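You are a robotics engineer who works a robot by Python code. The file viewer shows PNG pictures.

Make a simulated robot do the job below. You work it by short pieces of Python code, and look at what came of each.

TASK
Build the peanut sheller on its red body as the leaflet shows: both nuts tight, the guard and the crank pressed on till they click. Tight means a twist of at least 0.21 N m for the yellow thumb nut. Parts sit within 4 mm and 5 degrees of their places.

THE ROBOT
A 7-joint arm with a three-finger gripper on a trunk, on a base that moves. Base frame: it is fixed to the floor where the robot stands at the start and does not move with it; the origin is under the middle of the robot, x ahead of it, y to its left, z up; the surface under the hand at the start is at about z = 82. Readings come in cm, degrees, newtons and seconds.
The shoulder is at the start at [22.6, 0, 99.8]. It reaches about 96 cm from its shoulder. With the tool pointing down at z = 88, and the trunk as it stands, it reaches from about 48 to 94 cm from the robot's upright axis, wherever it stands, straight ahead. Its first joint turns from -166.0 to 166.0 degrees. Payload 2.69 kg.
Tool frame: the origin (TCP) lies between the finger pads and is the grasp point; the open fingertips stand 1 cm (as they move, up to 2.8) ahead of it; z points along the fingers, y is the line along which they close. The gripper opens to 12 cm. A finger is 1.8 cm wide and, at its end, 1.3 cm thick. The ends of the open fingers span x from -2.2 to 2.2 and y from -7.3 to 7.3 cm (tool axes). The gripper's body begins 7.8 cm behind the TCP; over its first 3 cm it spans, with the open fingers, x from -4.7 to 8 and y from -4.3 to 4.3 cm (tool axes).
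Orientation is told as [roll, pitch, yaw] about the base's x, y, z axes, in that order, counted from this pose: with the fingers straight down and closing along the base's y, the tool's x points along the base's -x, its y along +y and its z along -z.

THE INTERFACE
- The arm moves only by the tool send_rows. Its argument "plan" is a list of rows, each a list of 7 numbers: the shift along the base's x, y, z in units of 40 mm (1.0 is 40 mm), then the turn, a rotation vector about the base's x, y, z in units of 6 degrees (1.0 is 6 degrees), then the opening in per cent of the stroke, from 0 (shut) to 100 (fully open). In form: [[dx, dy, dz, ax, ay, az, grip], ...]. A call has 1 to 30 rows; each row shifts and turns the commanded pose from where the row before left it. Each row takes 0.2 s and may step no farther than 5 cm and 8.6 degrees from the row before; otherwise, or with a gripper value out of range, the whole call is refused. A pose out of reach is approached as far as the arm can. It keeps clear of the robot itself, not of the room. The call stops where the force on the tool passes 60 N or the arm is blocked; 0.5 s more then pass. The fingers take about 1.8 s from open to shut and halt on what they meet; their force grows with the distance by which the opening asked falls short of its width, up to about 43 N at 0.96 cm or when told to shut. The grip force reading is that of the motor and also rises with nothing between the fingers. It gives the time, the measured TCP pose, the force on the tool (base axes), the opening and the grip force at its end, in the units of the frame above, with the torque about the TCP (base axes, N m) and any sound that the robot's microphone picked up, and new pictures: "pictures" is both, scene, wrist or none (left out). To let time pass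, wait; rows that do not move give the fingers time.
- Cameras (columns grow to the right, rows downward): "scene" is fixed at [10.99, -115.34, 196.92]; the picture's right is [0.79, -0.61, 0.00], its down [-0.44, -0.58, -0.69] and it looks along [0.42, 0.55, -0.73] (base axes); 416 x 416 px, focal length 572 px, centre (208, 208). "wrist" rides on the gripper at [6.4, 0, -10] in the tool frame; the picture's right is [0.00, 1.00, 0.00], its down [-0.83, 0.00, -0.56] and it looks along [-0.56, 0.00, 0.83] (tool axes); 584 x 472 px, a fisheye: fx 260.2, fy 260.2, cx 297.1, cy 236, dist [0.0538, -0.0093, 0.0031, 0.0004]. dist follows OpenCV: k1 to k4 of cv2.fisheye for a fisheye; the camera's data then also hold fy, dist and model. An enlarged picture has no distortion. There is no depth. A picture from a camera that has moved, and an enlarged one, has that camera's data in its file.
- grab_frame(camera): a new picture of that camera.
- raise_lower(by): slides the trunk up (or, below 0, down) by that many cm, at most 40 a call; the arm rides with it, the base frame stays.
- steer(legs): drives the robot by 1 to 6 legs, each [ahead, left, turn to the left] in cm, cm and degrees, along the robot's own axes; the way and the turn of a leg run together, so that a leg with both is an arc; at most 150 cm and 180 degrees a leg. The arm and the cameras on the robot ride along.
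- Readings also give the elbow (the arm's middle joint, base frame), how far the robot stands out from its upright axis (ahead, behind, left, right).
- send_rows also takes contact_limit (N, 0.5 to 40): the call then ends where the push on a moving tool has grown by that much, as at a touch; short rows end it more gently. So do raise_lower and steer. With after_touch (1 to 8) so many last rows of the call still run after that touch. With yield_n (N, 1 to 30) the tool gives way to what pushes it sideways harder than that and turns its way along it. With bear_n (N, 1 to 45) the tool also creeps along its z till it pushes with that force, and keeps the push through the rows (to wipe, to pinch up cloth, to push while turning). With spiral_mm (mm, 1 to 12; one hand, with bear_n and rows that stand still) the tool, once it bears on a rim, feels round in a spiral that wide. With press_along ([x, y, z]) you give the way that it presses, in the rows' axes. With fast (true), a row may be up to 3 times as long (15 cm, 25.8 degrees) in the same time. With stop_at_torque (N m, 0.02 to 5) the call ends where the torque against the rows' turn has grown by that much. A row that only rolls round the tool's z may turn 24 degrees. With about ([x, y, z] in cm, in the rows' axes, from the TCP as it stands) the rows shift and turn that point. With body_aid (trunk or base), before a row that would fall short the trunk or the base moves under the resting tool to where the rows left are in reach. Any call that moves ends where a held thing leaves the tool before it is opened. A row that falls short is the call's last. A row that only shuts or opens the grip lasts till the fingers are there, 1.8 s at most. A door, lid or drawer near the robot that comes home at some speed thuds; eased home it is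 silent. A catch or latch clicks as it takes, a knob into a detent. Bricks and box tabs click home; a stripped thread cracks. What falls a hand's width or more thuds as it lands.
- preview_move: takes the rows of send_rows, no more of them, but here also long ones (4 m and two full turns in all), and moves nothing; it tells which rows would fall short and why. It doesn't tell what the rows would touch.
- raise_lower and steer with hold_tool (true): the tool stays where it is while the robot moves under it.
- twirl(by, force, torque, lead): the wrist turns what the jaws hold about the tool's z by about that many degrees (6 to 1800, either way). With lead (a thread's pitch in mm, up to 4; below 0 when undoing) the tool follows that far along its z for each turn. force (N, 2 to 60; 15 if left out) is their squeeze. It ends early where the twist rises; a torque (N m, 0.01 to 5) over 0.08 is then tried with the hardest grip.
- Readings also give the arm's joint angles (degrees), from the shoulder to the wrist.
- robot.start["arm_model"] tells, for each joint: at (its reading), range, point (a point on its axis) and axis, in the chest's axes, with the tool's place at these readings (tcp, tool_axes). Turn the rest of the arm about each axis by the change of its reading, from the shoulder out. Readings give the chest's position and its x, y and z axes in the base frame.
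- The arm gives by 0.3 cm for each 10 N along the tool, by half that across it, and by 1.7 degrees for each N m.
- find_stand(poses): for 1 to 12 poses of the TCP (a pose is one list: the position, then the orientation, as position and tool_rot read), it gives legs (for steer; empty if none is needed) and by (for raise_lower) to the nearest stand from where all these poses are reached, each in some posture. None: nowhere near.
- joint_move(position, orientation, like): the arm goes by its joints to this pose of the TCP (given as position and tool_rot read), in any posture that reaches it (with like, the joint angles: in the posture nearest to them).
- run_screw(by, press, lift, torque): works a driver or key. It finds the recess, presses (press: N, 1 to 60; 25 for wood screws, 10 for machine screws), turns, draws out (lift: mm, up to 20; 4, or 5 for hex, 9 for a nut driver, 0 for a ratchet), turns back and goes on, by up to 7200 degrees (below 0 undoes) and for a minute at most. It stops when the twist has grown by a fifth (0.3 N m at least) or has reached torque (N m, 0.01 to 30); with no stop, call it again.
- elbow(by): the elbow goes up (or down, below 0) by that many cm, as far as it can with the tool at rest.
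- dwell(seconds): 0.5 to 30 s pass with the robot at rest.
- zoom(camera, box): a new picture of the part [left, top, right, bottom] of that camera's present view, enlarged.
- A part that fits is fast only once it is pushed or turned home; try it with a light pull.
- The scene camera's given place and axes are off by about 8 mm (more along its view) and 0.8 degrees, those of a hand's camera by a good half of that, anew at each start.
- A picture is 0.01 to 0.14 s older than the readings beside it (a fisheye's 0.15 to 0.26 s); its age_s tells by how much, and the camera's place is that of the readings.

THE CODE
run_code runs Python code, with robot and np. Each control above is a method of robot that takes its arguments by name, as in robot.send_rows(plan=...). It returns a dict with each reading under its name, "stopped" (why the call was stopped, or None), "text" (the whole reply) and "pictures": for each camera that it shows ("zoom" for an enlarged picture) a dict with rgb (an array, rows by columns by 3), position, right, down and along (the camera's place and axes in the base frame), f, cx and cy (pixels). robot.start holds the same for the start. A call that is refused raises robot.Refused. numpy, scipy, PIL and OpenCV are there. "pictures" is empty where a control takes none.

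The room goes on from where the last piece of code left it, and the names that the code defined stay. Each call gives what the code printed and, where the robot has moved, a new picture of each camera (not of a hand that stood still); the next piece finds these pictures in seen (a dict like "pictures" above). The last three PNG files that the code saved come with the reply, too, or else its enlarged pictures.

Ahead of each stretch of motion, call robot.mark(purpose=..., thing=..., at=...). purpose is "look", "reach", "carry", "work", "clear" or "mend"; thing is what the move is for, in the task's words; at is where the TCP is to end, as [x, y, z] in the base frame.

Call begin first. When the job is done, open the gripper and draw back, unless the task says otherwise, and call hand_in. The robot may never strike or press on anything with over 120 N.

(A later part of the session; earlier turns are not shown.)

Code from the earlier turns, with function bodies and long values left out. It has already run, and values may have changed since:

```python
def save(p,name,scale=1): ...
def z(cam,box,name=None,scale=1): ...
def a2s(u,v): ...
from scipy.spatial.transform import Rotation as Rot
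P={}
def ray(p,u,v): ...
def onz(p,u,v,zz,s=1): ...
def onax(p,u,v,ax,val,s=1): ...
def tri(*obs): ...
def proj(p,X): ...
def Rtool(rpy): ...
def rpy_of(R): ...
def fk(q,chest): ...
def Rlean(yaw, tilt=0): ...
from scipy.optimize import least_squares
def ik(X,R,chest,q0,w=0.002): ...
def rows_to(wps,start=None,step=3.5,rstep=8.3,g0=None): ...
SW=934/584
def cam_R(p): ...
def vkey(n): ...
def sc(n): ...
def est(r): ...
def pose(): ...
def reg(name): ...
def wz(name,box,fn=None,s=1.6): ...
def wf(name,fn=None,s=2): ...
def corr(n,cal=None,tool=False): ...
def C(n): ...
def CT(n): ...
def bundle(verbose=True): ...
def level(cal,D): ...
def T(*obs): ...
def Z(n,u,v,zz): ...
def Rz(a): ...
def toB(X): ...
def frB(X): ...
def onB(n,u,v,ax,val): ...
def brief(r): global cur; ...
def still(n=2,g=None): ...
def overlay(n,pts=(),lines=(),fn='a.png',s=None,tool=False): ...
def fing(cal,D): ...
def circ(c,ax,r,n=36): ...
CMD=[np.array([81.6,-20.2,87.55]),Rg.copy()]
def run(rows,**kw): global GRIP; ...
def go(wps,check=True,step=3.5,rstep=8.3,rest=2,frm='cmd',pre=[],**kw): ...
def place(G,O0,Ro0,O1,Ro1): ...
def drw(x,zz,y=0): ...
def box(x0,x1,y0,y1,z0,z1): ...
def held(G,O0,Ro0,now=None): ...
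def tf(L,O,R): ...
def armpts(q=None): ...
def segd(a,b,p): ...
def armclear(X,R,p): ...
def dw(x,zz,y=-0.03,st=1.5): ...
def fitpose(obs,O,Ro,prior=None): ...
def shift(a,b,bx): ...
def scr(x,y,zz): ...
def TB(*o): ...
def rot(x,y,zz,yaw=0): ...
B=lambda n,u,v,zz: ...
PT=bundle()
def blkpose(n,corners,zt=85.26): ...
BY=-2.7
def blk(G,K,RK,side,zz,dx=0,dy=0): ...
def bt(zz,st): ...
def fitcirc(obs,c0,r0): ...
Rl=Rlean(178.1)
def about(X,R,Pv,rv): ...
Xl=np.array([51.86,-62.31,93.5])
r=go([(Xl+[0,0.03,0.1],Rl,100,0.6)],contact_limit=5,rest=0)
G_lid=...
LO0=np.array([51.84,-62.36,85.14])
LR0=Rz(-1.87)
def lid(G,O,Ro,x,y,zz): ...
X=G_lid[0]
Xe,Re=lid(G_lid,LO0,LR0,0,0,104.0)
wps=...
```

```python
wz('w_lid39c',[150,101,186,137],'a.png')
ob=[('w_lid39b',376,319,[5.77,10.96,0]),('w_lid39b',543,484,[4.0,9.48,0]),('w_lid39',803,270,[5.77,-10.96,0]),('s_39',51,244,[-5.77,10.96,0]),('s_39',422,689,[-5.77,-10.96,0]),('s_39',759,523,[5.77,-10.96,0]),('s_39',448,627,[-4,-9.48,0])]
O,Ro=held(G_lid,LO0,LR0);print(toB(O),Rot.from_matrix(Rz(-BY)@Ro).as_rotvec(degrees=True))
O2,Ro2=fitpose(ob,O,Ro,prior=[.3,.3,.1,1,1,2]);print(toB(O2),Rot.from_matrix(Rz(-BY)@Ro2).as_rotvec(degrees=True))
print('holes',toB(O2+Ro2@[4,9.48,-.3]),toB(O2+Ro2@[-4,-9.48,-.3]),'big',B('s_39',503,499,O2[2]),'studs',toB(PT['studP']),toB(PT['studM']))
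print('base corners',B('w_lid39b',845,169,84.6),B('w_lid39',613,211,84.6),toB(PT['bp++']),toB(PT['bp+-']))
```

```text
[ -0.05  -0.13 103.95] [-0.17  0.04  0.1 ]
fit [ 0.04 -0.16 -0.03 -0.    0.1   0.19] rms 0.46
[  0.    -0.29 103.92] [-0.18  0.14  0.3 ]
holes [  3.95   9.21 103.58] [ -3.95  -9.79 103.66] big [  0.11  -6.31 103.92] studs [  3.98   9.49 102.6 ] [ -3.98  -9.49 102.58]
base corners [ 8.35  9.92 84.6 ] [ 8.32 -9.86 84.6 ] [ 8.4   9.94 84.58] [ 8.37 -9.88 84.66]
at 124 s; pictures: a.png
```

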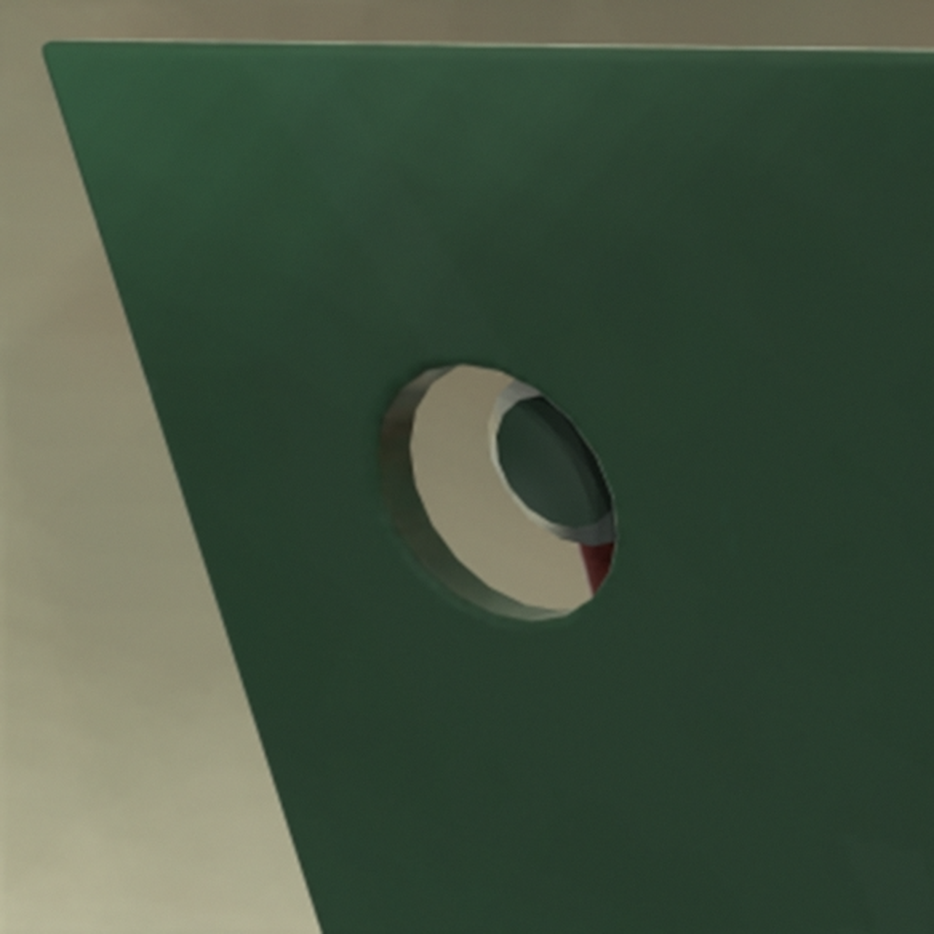

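```python
print('stud',B('w_lid39c',558,462,102.6),'hole',B('w_lid39c',498,492,103.88))
G=pose()
def lt(zz,st): return (*lid(G,O2,Ro2,0.0,0.0,zz),80,st)
r=go([lt(103.4,0.3),lt(102.2,0.2),lt(100.6,0.3),lt(99.7,0.25)],frm='meas',contact_limit=6)
O,Ro=held(G,O2,Ro2);print(toB(O),Rot.from_matrix(Rz(-BY)@Ro).as_rotvec(degrees=True))
wz('w_lid40c',[150,101,186,137],'a.png')
P['s_40']=z('scene',[115,150,235,270],'c.png',2.2)
```

```text
stud [  3.93   9.51 102.6 ] hole [  3.95   9.21 103.88]
t 128.2 stop stopped in row 18: the force on the tool changed by as much as was asked; the commanded pose now lies on the row's line, as far along as the tool got X [ 59.77 -35.48 108.65] rpy [  0.1   0.1 177.4] F [-0.9, -0.1, -3.0] None T [0.07, 0.03, -0.01] open 11.33 42.7 q [-58.0, 114.0, 52.7, 109.8, 51.9, 112.4, -65.3] elb [45.16, -6.85, 116.35]
  > stopped in row 18: the force on the tool changed by as much as was asked; the commanded pose now lies on the row's line, as far along as the tool got
  meas-cmd [-0.06 -0.09  0.45] [-0.1  0.1  0.1]
[ -0.01   0.01 100.2 ] [0.03 0.03 0.02]
at 128 s; pictures: scene, wrist, a.png, c.png
```

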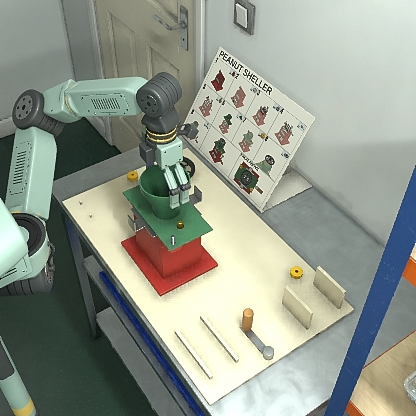

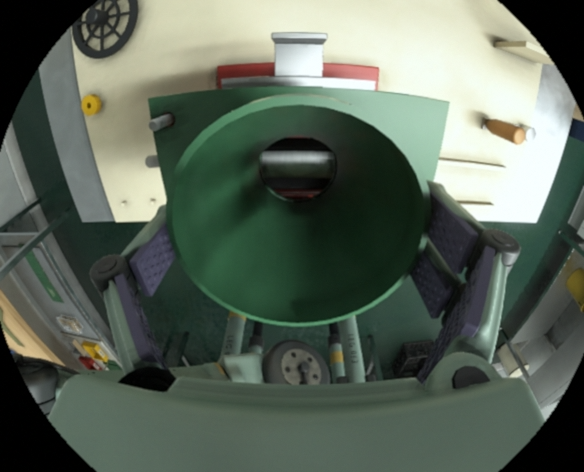

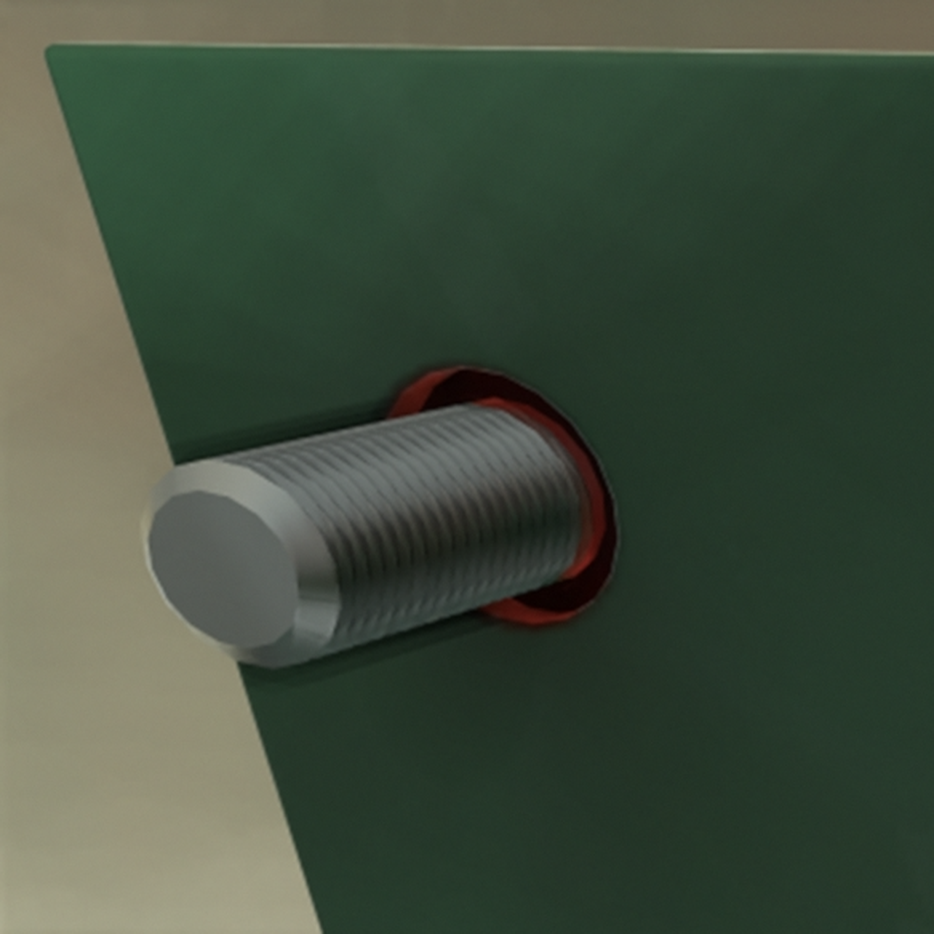

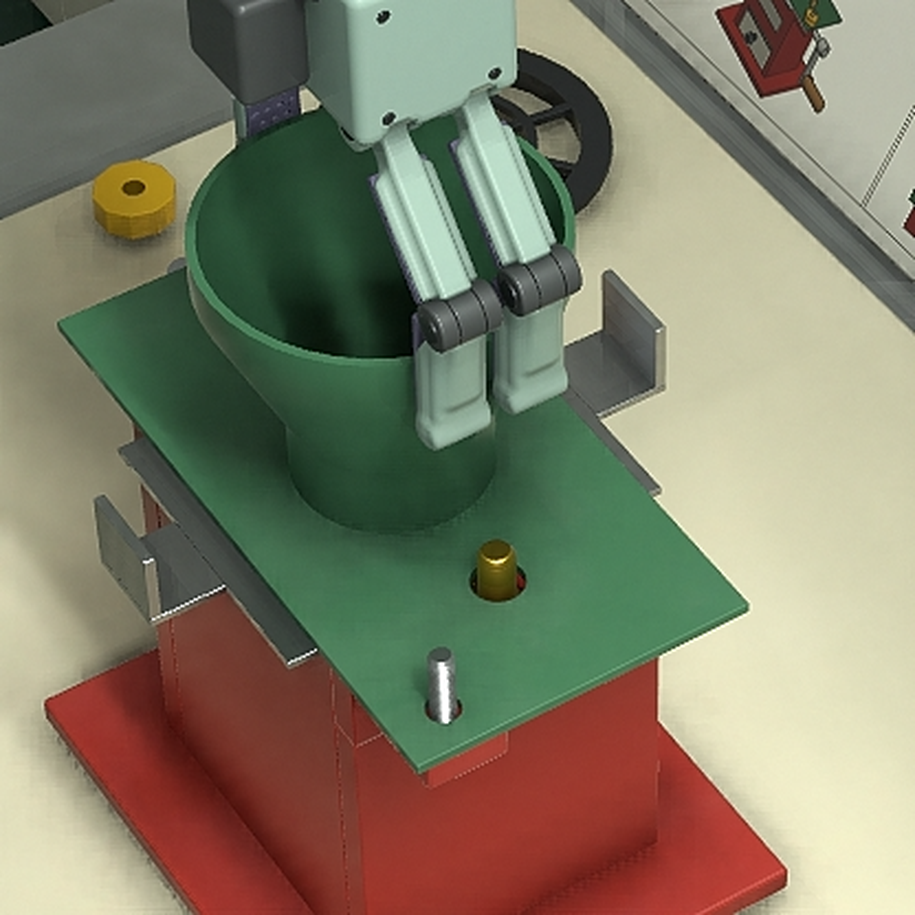

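```python
X,R=pose()
robot.mark(purpose='clear',thing='lid with hopper',at=list(map(float,X+[0,0,4])))
run(rows_to([(X+[0,0,-0.08],R,80)],start=(X,R))+still(1,100)+still(1,100))
P['s_41']=z('scene',[115,150,235,270],'c.png',2.2)
nc=[Z('w_body18',a,b,85.09) for a,b in ((49,332),(76,332),(100,352),(113,387),(111,419),(96,436),(69,435),(47,417),(34,384),(35,353))]
N1=np.mean(nc,0);an=[np.degrees(np.arctan2(c[1]-N1[1],c[0]-N1[0]))%36 for c in nc];print(N1,np.round(an),[round(np.linalg.norm(c-N1),2) for c in nc])
```

```text
t 129.0 stop None X [ 59.82 -35.52 108.56] rpy [  0.2   0.1 177.4] F [0.2, -0.8, 0.1] [-0.5, -0.13, 0.53] T [-0.01, -0.01, 0.03] open 12.02 0.0 q [-58.0, 113.9, 52.8, 109.9, 52.0, 112.3, -65.3] elb [45.16, -6.85, 116.35]
  meas-cmd [ 0.05 -0.04 -0.01] [-0. -0.  0.]
[67.64 -5.44 85.09] [20. 19. 18. 16. 17. 21. 16. 16. 14. 16.] [np.float64(1.63), np.float64(1.57), np.float64(1.59), np.float64(1.62), np.float64(1.71), np.float64(1.68), np.float64(1.6), np.float64(1.62), np.float64(1.59), np.float64(1.62)]
at 129 s; pictures: scene, wrist, c.png
```

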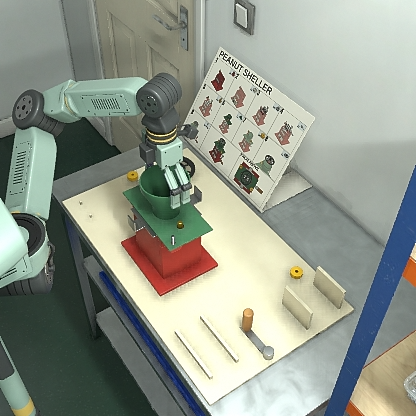

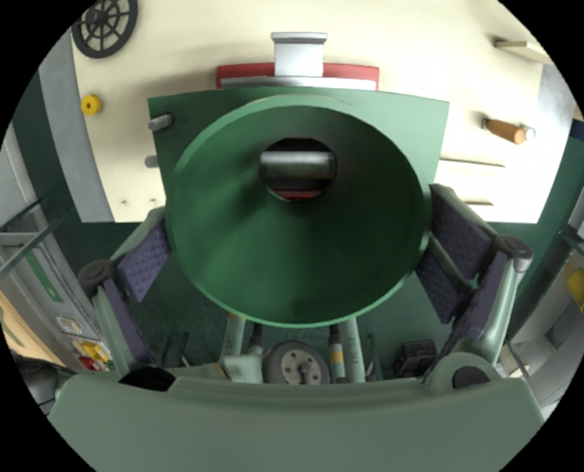

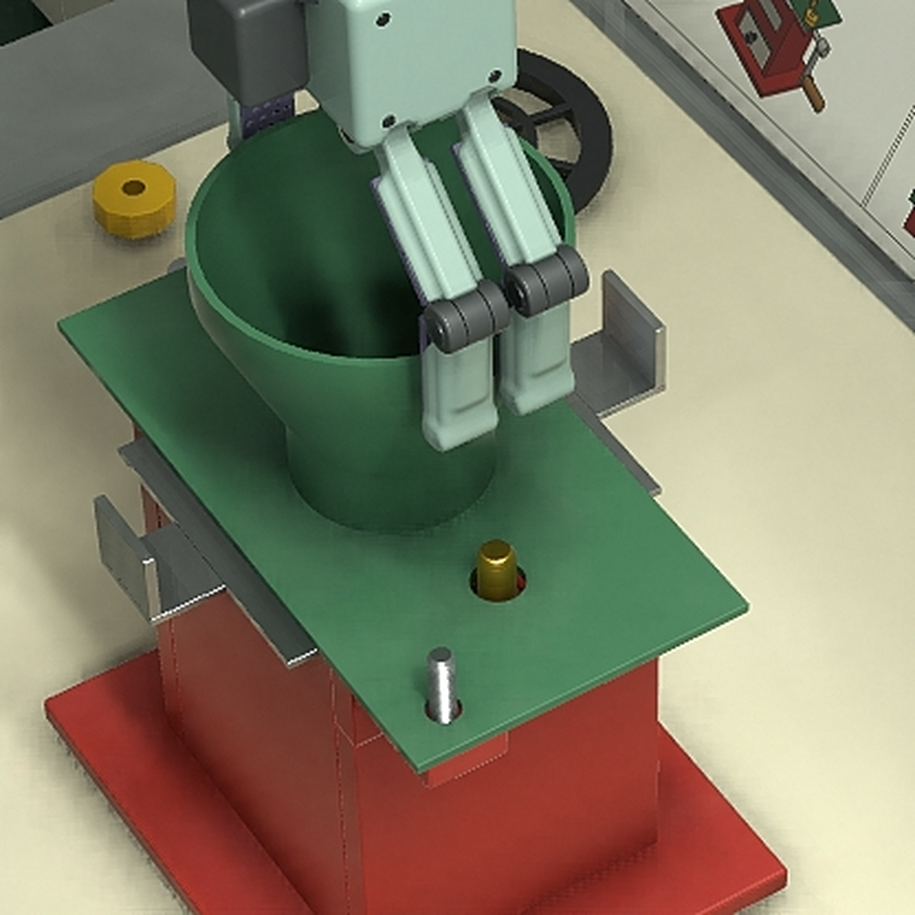

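```python
Xn=np.array([67.68,-5.42,86.5]);Rn1=Rlean(269.3)
X=CMD[0].copy()
robot.mark(purpose='reach',thing='thumb nut',at=list(map(float,Xn)))
go([(X+[0,0,2],None,100,1),(X+[0,0.3,4.2],None,100,2.2),([62,-24,112.8],Rlean(200),85),([65.5,-12,108],Rlean(235),55),([67.5,-6,98],Rlean(264),42),(Xn+[0,0,4.5],Rn1,40,2)],rest=3)
wz('w_nut42',[240,110,360,240],'a.png')
P['s_42']=z('scene',[100,110,170,190],'c.png',2.2)
```

```text
PREVIEW: would fall short: row 8 (row 8: the arm would meet the robot's body; short by 0.6 cm and 1.0 degrees; another posture of the arm reaches the last pose; with body_aid the robot looks for a place from which the rows are in reach)
at 129 s; pictures: scene, wrist, a.png, c.png
```

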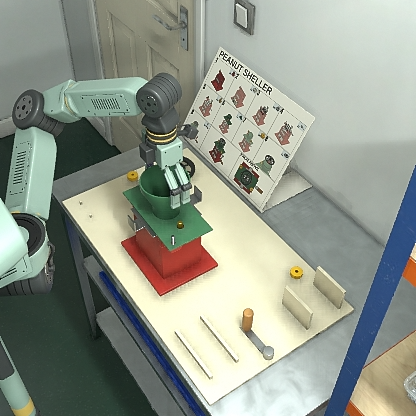

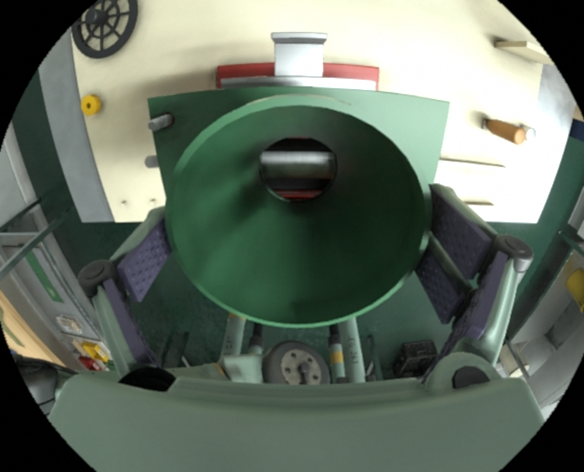

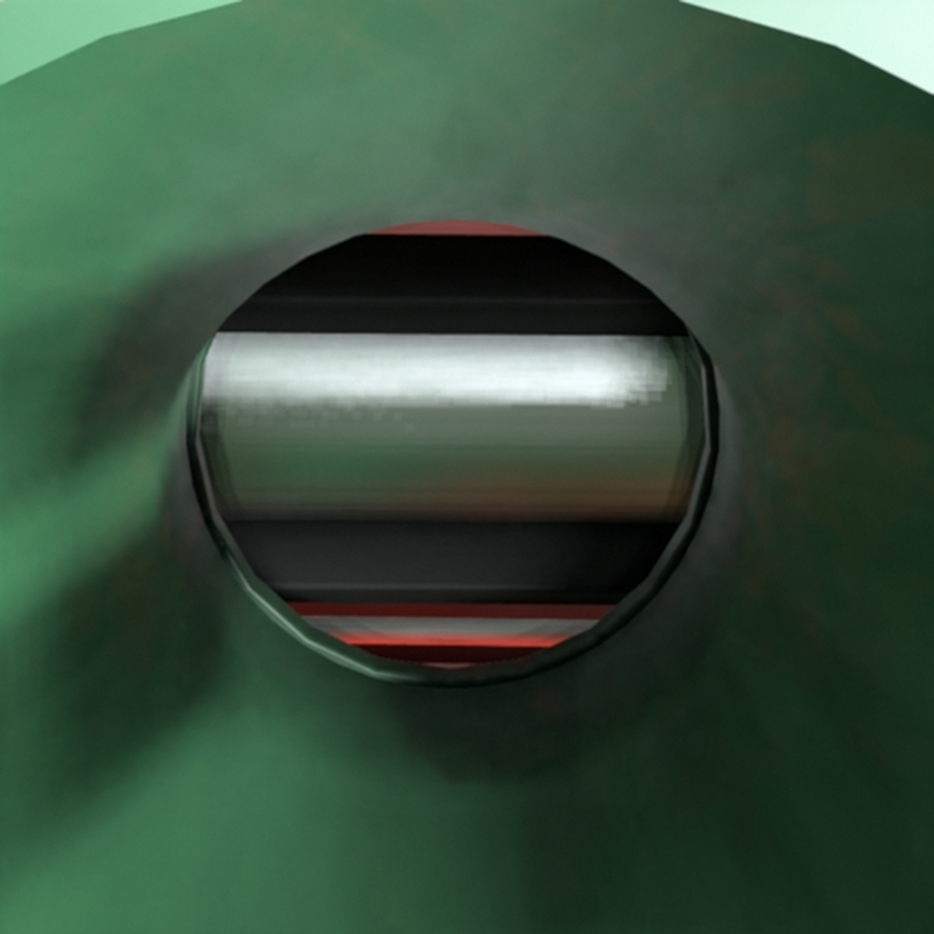

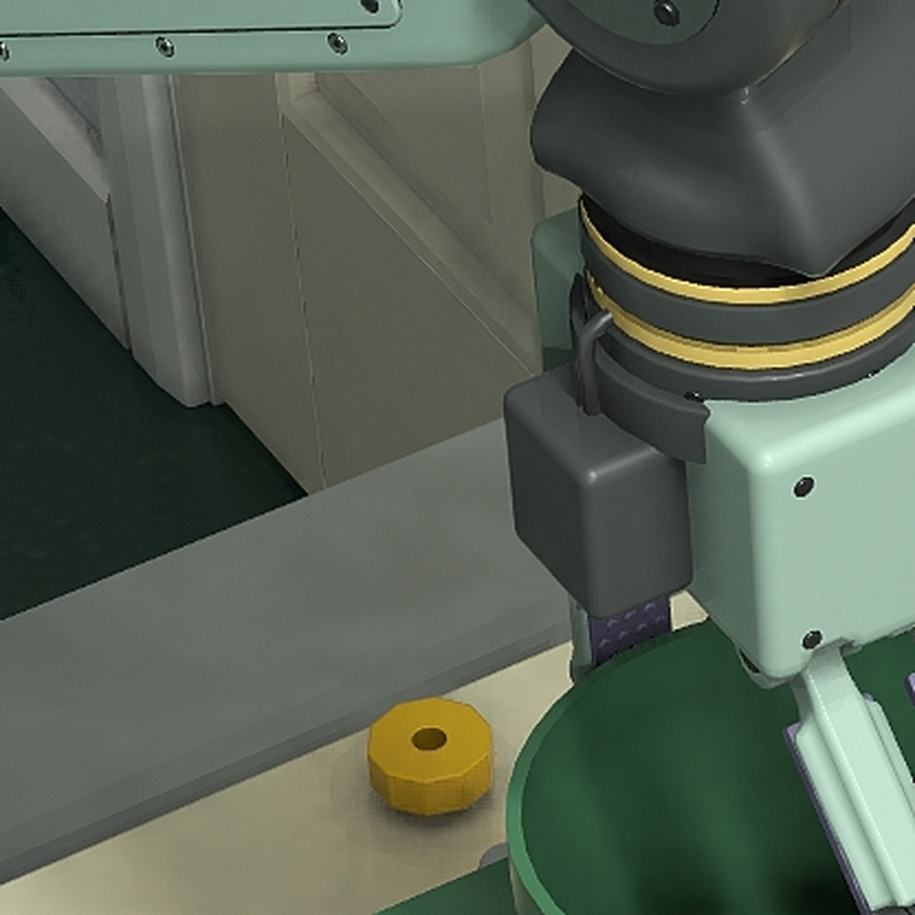

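```python
def pv(wps,**k):
    rows=rows_to(wps,start=tuple(CMD),**k);t=robot.preview_move(plan=rows)['text'];print(len(rows),t[:230]);return 'every row' in t
base=[(X+[0,0,2],None,100,1),(X+[0,0.3,3.6],None,100,2.2)]
tail=[([67.5,-6,98],Rlean(258),42),(Xn+[0,0,4.5],Rn1,40,2)]
c1=base+[([62,-22,112],Rlean(180),90),([65.5,-12,107],Rlean(212),55)]+tail
c2=base+[([64,-24,112],Rlean(200),90),([66.5,-12,107],Rlean(232),55)]+tail
pv(c1);pv(c2)
```

```text
21 would fall short: row 7 (row 7: the arm would meet the robot's body; short by 1.0 cm and 0.0 degrees; another posture of the arm reaches the last pose; with body_aid the robot looks for a place from which the rows are in reach)
19 every row is in reach
at 129 s; pictures: scene, wrist
```

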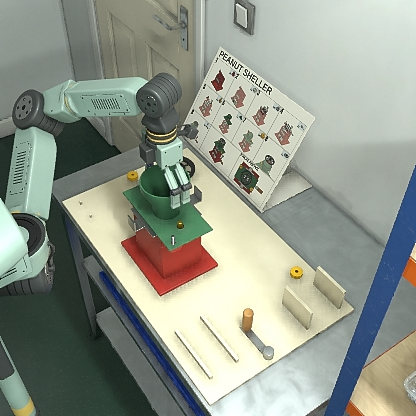

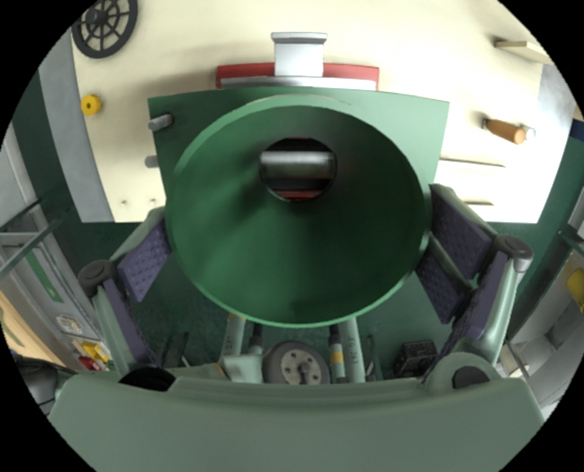

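```python
go(c2,rest=3)
wz('w_nut42',[240,110,360,240],'a.png')
P['s_42']=z('scene',[100,110,170,190],'c.png',2.2)
```

```text
t 133.5 stop None X [67.75 -5.34 90.83] rpy [ -0.1  -0.  -90.6] F [0.3, 0.2, -0.1] [0.47, 0.07, -0.53] T [-0.02, -0.02, 0.03] open 4.77 0.0 q [-84.2, 106.1, 82.0, 99.2, 72.7, 95.1, -106.4] elb [32.73, 1.89, 110.35]
  meas-cmd [ 0.07  0.08 -0.17] [-0.   0.1  0.1]
at 134 s; pictures: scene, wrist, a.png, c.png
```

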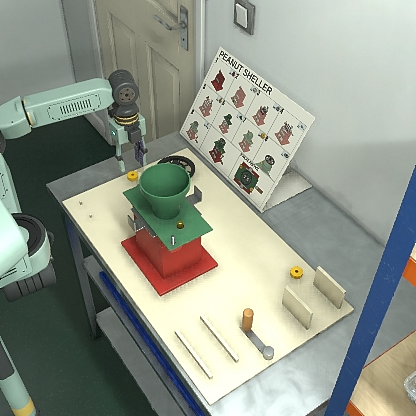

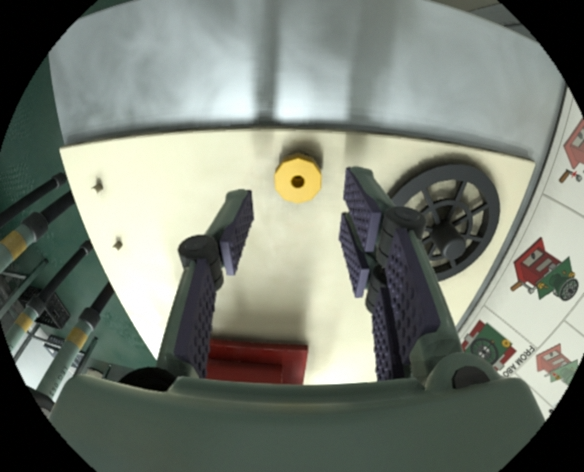

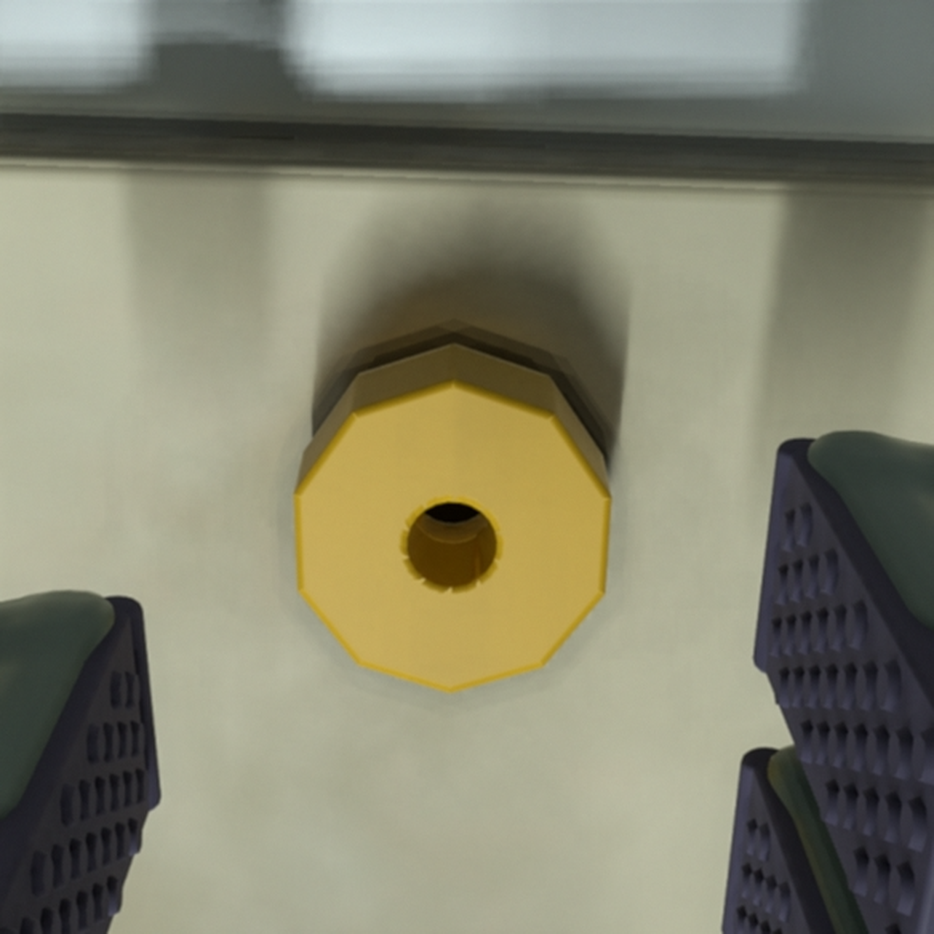

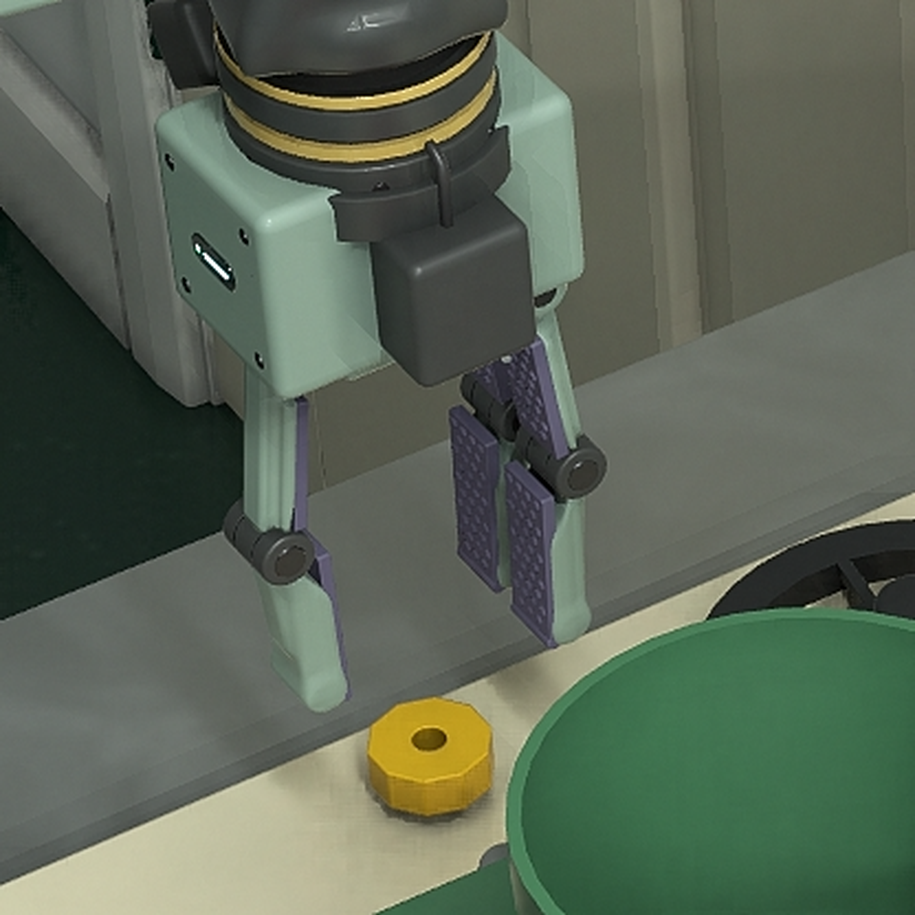

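```python
def inT(n,u_,v_,ax,val):
    X,R=pose();o,dd=ray(C(n),u_/sc(n),v_/sc(n));o=R.T@(o-X);dd=R.T@dd
    return o+dd*(val-o[ax])/dd[ax]
for nm,p_,xx in (('link top',(556,318),-2.1),('link bot',(582,437),-2.1),('knuckle c',(582,467),-2.3),('knuckle out',(607,465),-2.3),('tip out',(591,622),-2.2),('tip low',(572,642),-2.2),('pad tip',(553,645),-2.2),('palm corner',(583,278),-2.6),('single link top',(245,365),0.7),('single link bot',(245,500),0.7),('single kn',(288,563),-1.1),('box low',(427,386),-4.7),('box low2',(534,343),-4.7)):
    print(nm,inT('s_42',*p_,0,xx))
nc=[Z('w_nut42',a,b,85.09) for a,b in ((454,380),(555,411),(611,495),(606,592),(545,666),(450,691),(357,664),(298,589),(294,493),(353,411))]
N1=np.mean(nc,0);print(N1,[round(np.linalg.norm(c-N1),2) for c in nc],Z('w_nut42',451,545,85.09),Z('w_nut42',405,545,85.09),Z('w_nut42',497,545,85.09))
print('body bottom',onax(C('w_nut42'),455,345,1,nc[0][1],SW))
```

```text
link top [-2.1   3.42 -7.43]
link bot [-2.1   3.87 -3.55]
knuckle c [-2.3   3.69 -2.83]
knuckle out [-2.3   4.39 -2.56]
tip out [-2.2   3.65  2.23]
tip low [-2.2   3.07  2.6 ]
pad tip [-2.2   2.53  2.42]
palm corner [-2.6   3.96 -8.72]
single link top [ 0.7  -3.46 -7.34]
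single link bot [ 0.7 -3.9 -3.4]
single kn [-1.1  -3.84 -2.64]
box low [-4.7  -1.51 -9.41]
box low2 [-4.7   1.36 -9.34]
[67.75 -5.28 85.09] [np.float64(1.57), np.float64(1.6), np.float64(1.58), np.float64(1.59), np.float64(1.6), np.float64(1.58), np.float64(1.6), np.float64(1.58), np.float64(1.58), np.float64(1.58)] [67.73 -5.3  85.09] [67.29 -5.3  85.09] [68.18 -5.3  85.09]
body bottom [67.77 -3.71 83.96]
at 134 s; pictures: none, as the robot has not moved
```

```python
Xn=np.array([67.72,-5.33,86.55])
go([(Xn+[0,0,1.5],Rn1,36,2),(Xn,Rn1,32,0.8)],contact_limit=6,rest=2)
wz('w_nut43',[240,150,360,270],'a.png')
```

```text
t 135.9 stop None X [67.87 -5.33 86.52] rpy [ -0.2  -0.  -90.6] F [-0.3, 0.2, 0.1] [-0.34, -0.07, 0.07] T [-0.01, -0.02, 0.0] open 3.88 0.1 q [-84.2, 103.2, 85.8, 101.3, 76.1, 91.7, -107.2] elb [32.55, 2.21, 108.28]
  meas-cmd [ 0.15  0.   -0.03] [-0.   0.2  0.1]
at 136 s; pictures: scene, wrist, a.png
```

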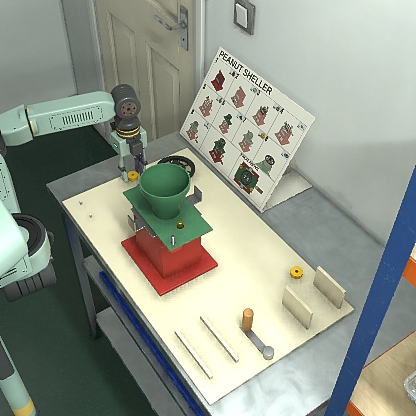

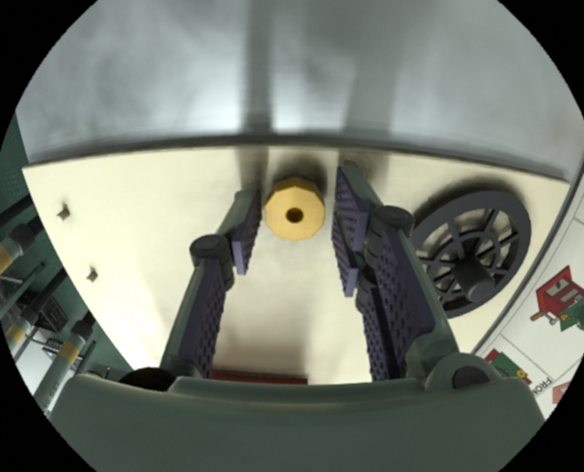

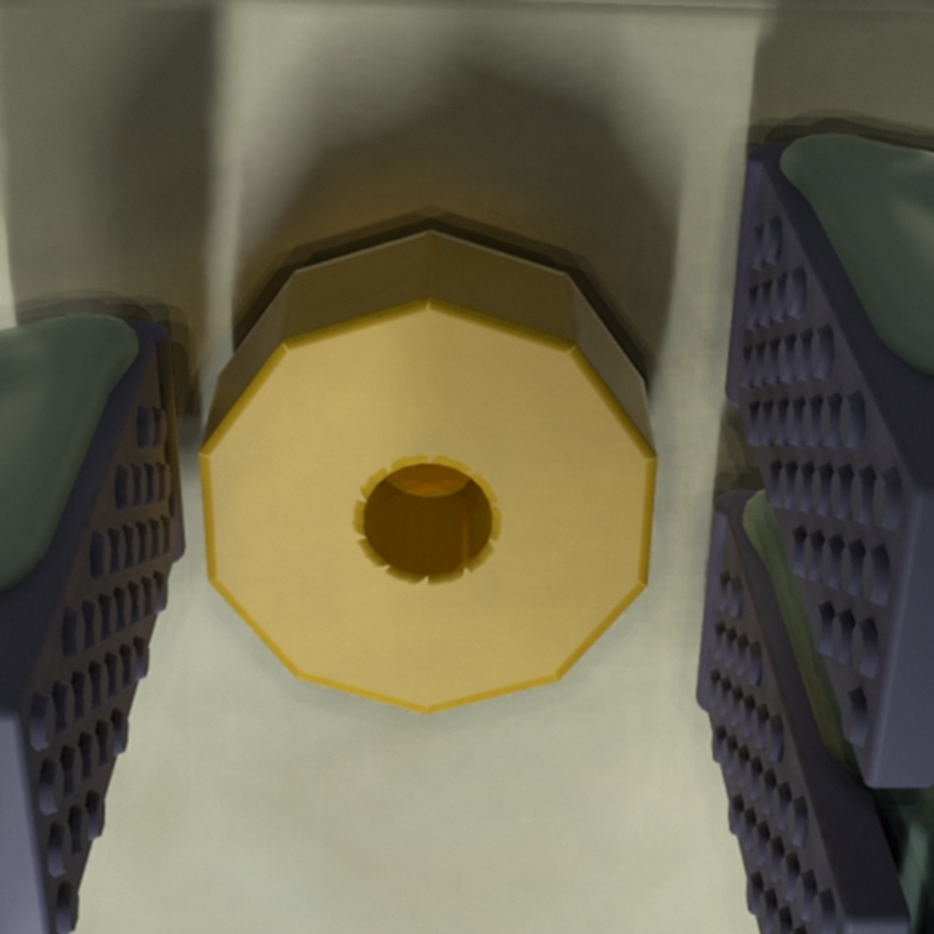

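```python
def nut_in_tool(n,corners):
    p=CT(n)
    def f(x):
        c=np.array([onax(p,a,b,2,x[2],SW) for a,b in corners]);return np.linalg.norm(c[:,:2]-x[:2],axis=1)-1.587
    s=least_squares(f,[0,0,1.4]);return s.x
nt=nut_in_tool('w_nut43',((429,298),(574,343),(657,457),(647,585),(560,680),(426,714),(296,678),(208,583),(199,454),(284,342)));print(nt)
X,R=pose();dv=R@np.array([nt[0],nt[1],0]);print(dv)
run(rows_to([(X+dv,R,29)],start=(X,R))+still(1,12)+still(1,12))
G_n=pose()
SP=PT['studP'].copy();SM=PT['studM'].copy()
robot.mark(purpose='carry',thing='thumb nut',at=list(map(float,SP+[0,0,1.2])))
X=G_n[0];Xe=SP+[0,0,3.2+3.8]
go([(X+[0,0,2],None,12,1),([67.3,-8,99],None,12),([66,-17,108.5],Rn1,12),(Xe+[0.2,1.2,0.3],Rn1,12,2.5),(Xe,Rn1,12,0.7)],rest=3)
wz('w_nut44',[240,130,360,250],'a.png')
P['s_44']=z('scene',[120,130,200,210],'c.png',2.2)
```

```text
[-0.03 -0.15  1.4 ]
[-0.15 -0.03  0.  ]
t 137.0 stop None X [67.79 -5.29 86.5 ] rpy [ -0.2  -0.  -90.6] F [0.1, 0.3, 0.0] [-0.09, -0.32, 0.48] T [0.02, -0.03, -0.03] open 3.08 42.6 q [-84.5, 103.2, 85.7, 101.6, 76.1, 91.6, -107.2] elb [32.26, 2.58, 108.13]
  meas-cmd [ 0.22  0.07 -0.05] [-0.   0.2  0.1]
t 141.1 stop None X [ 64.39 -26.29 109.67] rpy [  0.    0.1 -90.6] F [-0.3, 0.0, 0.2] [0.27, -0.18, -0.49] T [-0.01, 0.03, 0.01] open 3.08 42.7 q [-70.4, 120.7, 60.9, 100.4, 52.6, 108.7, -133.9] elb [38.59, -4.91, 119.63]
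  meas-cmd [ 0.01 -0.04  0.07] [ 0.1 -0.   0.1]
at 141 s; pictures: scene, wrist, a.png, c.png
```

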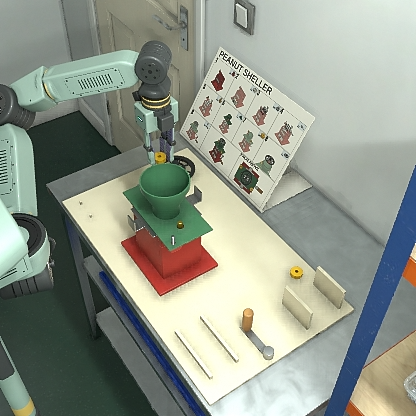

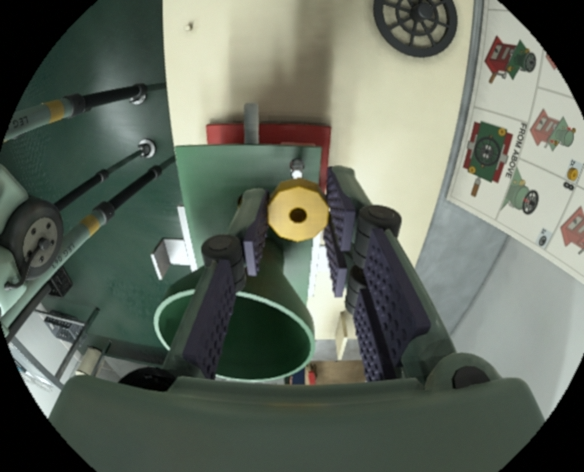

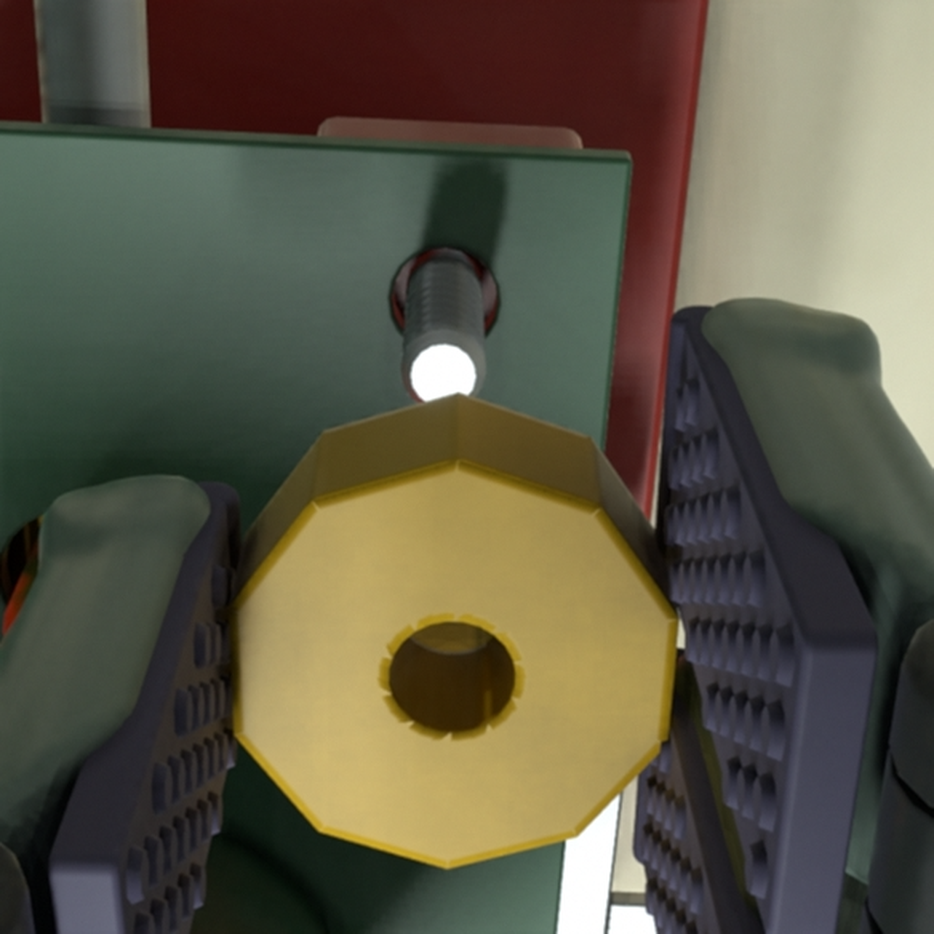

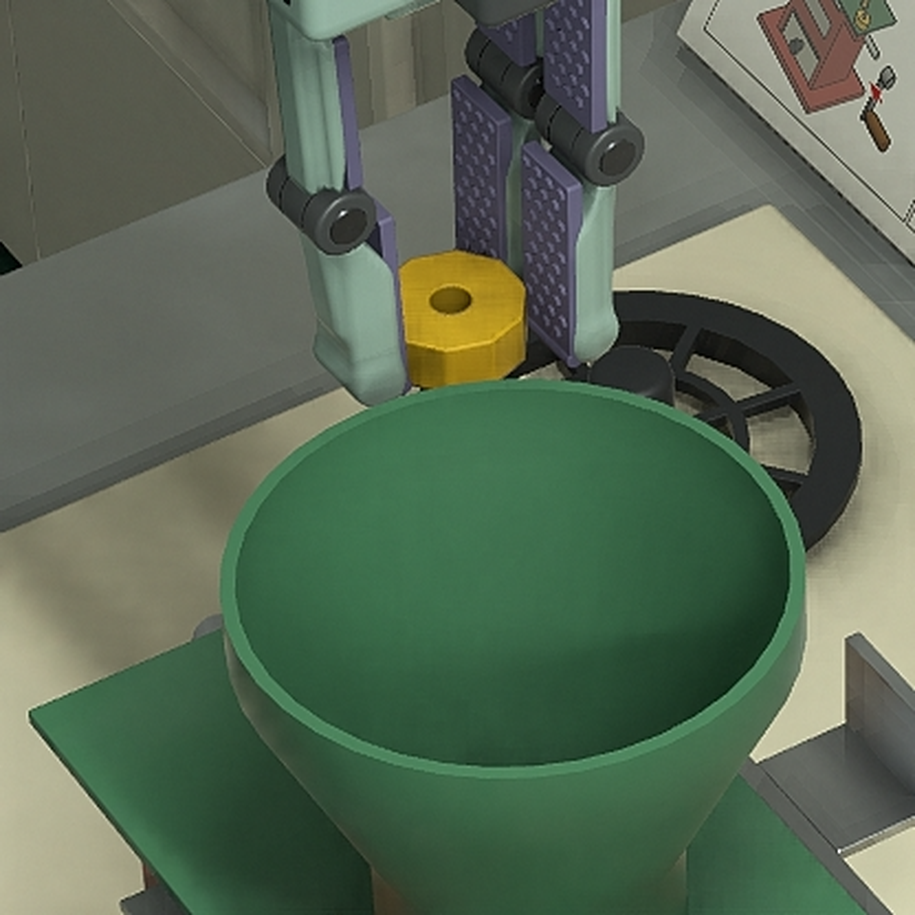

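```python
nt=nut_in_tool('w_nut44',((458,459),(599,507),(679,618),(669,741),(577,836),(448,868),(319,831),(233,733),(230,606),(313,503)));print(nt)
st=Z('w_nut44',443,373,102.6);print('stud',st,SP,'hole',Z('w_nut44',444,296,100.2))
X,R=pose();print('nut bottom',X+R@[nt[0],nt[1],3.2])
Rv=Rlean(269.3)
tgt=np.array([st[0],st[1],0])-Rv@[nt[0],nt[1],0]
r=go([(tgt+[0,0,107.2],Rv,12,1.0),(tgt+[0,0,106.3],Rv,12,0.3)],frm='meas',rest=3)
wz('w_nut45',[240,130,360,250],'a.png')
X,R=pose();print('nut bottom',X+R@[nt[0],nt[1],3.2])
```

```text
[-0.04  0.01  1.42]
stud [ 64.32 -26.22 102.6 ] [ 64.38 -26.24 102.6 ] hole [ 64.32 -26.27 100.2 ]
nut bottom [ 64.4  -26.32 106.47]
t 143.0 stop None X [ 64.31 -26.27 106.28] rpy [  0.    0.1 -90.6] F [-0.1, 0.5, 0.4] [0.12, -0.06, -0.14] T [0.01, 0.0, -0.01] open 3.08 42.4 q [-71.6, 118.4, 62.8, 105.2, 54.3, 105.3, -134.9] elb [38.4, -3.75, 118.46]
  meas-cmd [ 0.01 -0.13  0.05] [ 0.2 -0.1  0.2]
nut bottom [ 64.32 -26.3  103.08]
at 143 s; pictures: scene, wrist, a.png
```

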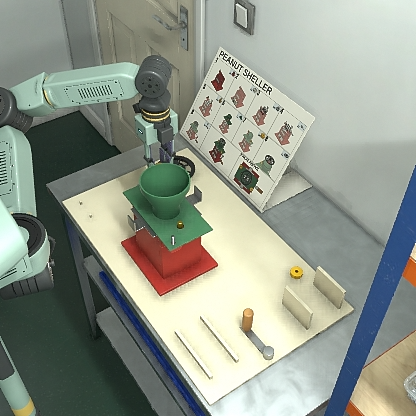

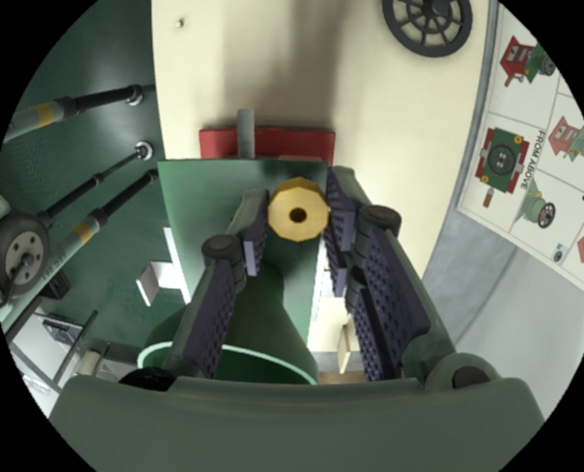

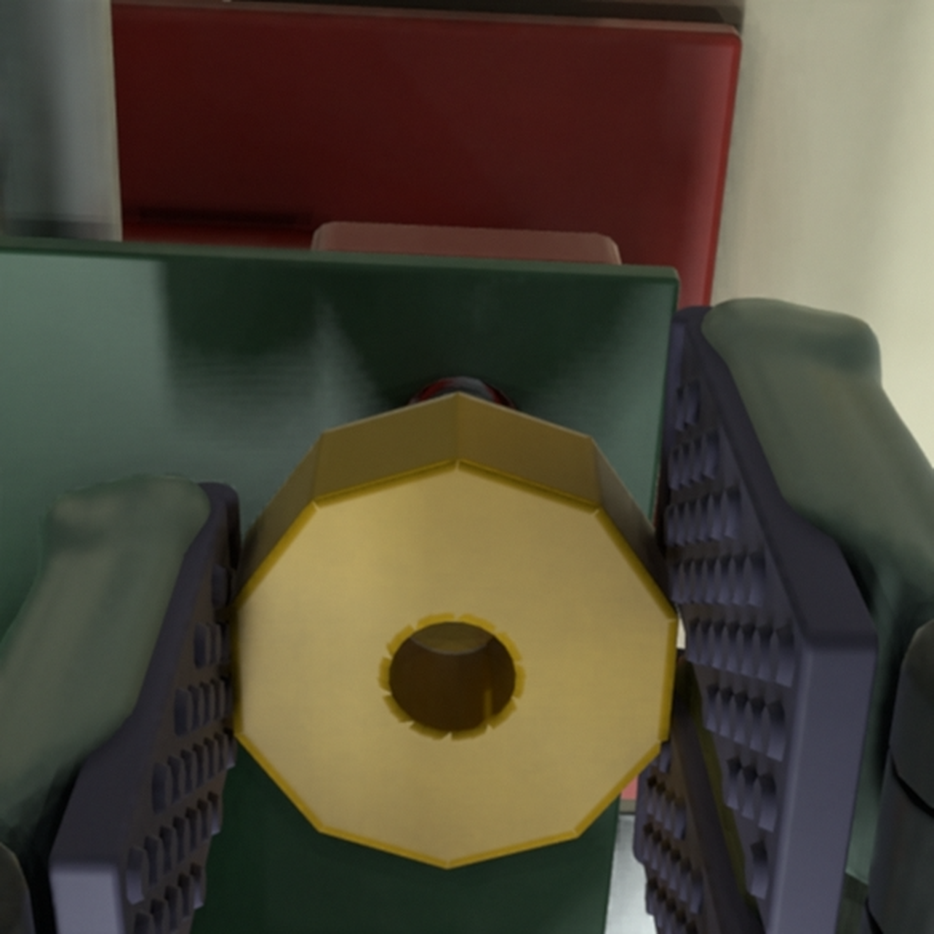

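```python
c0=Z('w_nut44',631,160,100.2);c1=Z('w_nut45',677,277,100.2);print(c0,c1)
st2=st+(c1-c0);X,R=pose();nb=X+R@[nt[0],nt[1],3.2];dv=st2-nb;dv[2]=0;print(dv)
r=go([(X+dv+[0,0,-0.2],R,12,0.2),(X+dv+[0,0,-3.0],R,12,0.15)],frm='meas',contact_limit=4)
X,R=pose();print('nut bottom',X+R@[nt[0],nt[1],3.2])
wz('w_nut46',[240,130,360,250],'a.png')
```

```text
[ 66.19 -24.9  100.2 ] [ 66.23 -25.01 100.2 ]
[ 0.04 -0.02  0.  ]
t 147.2 stop stopped in row 19: the force on the tool changed by as much as was asked; the commanded pose now lies on the row's line, as far along as the tool got X [ 64.34 -26.31 104.02] rpy [ -0.1   0.1 -90.6] F [-0.2, -0.3, -0.1] None T [-0.01, 0.09, 0.0] open 3.04 43.1 q [-71.6, 116.2, 64.1, 108.0, 56.1, 103.8, -136.1] elb [38.43, -2.94, 117.07]
  > stopped in row 19: the force on the tool changed by as much as was asked; the commanded pose now lies on the row's line, as far along as the tool got
  meas-cmd [-0.   -0.15  0.79] [0.2 0.1 0.2]
nut bottom [ 64.34 -26.35 100.82]
at 147 s; pictures: scene, wrist, a.png
```

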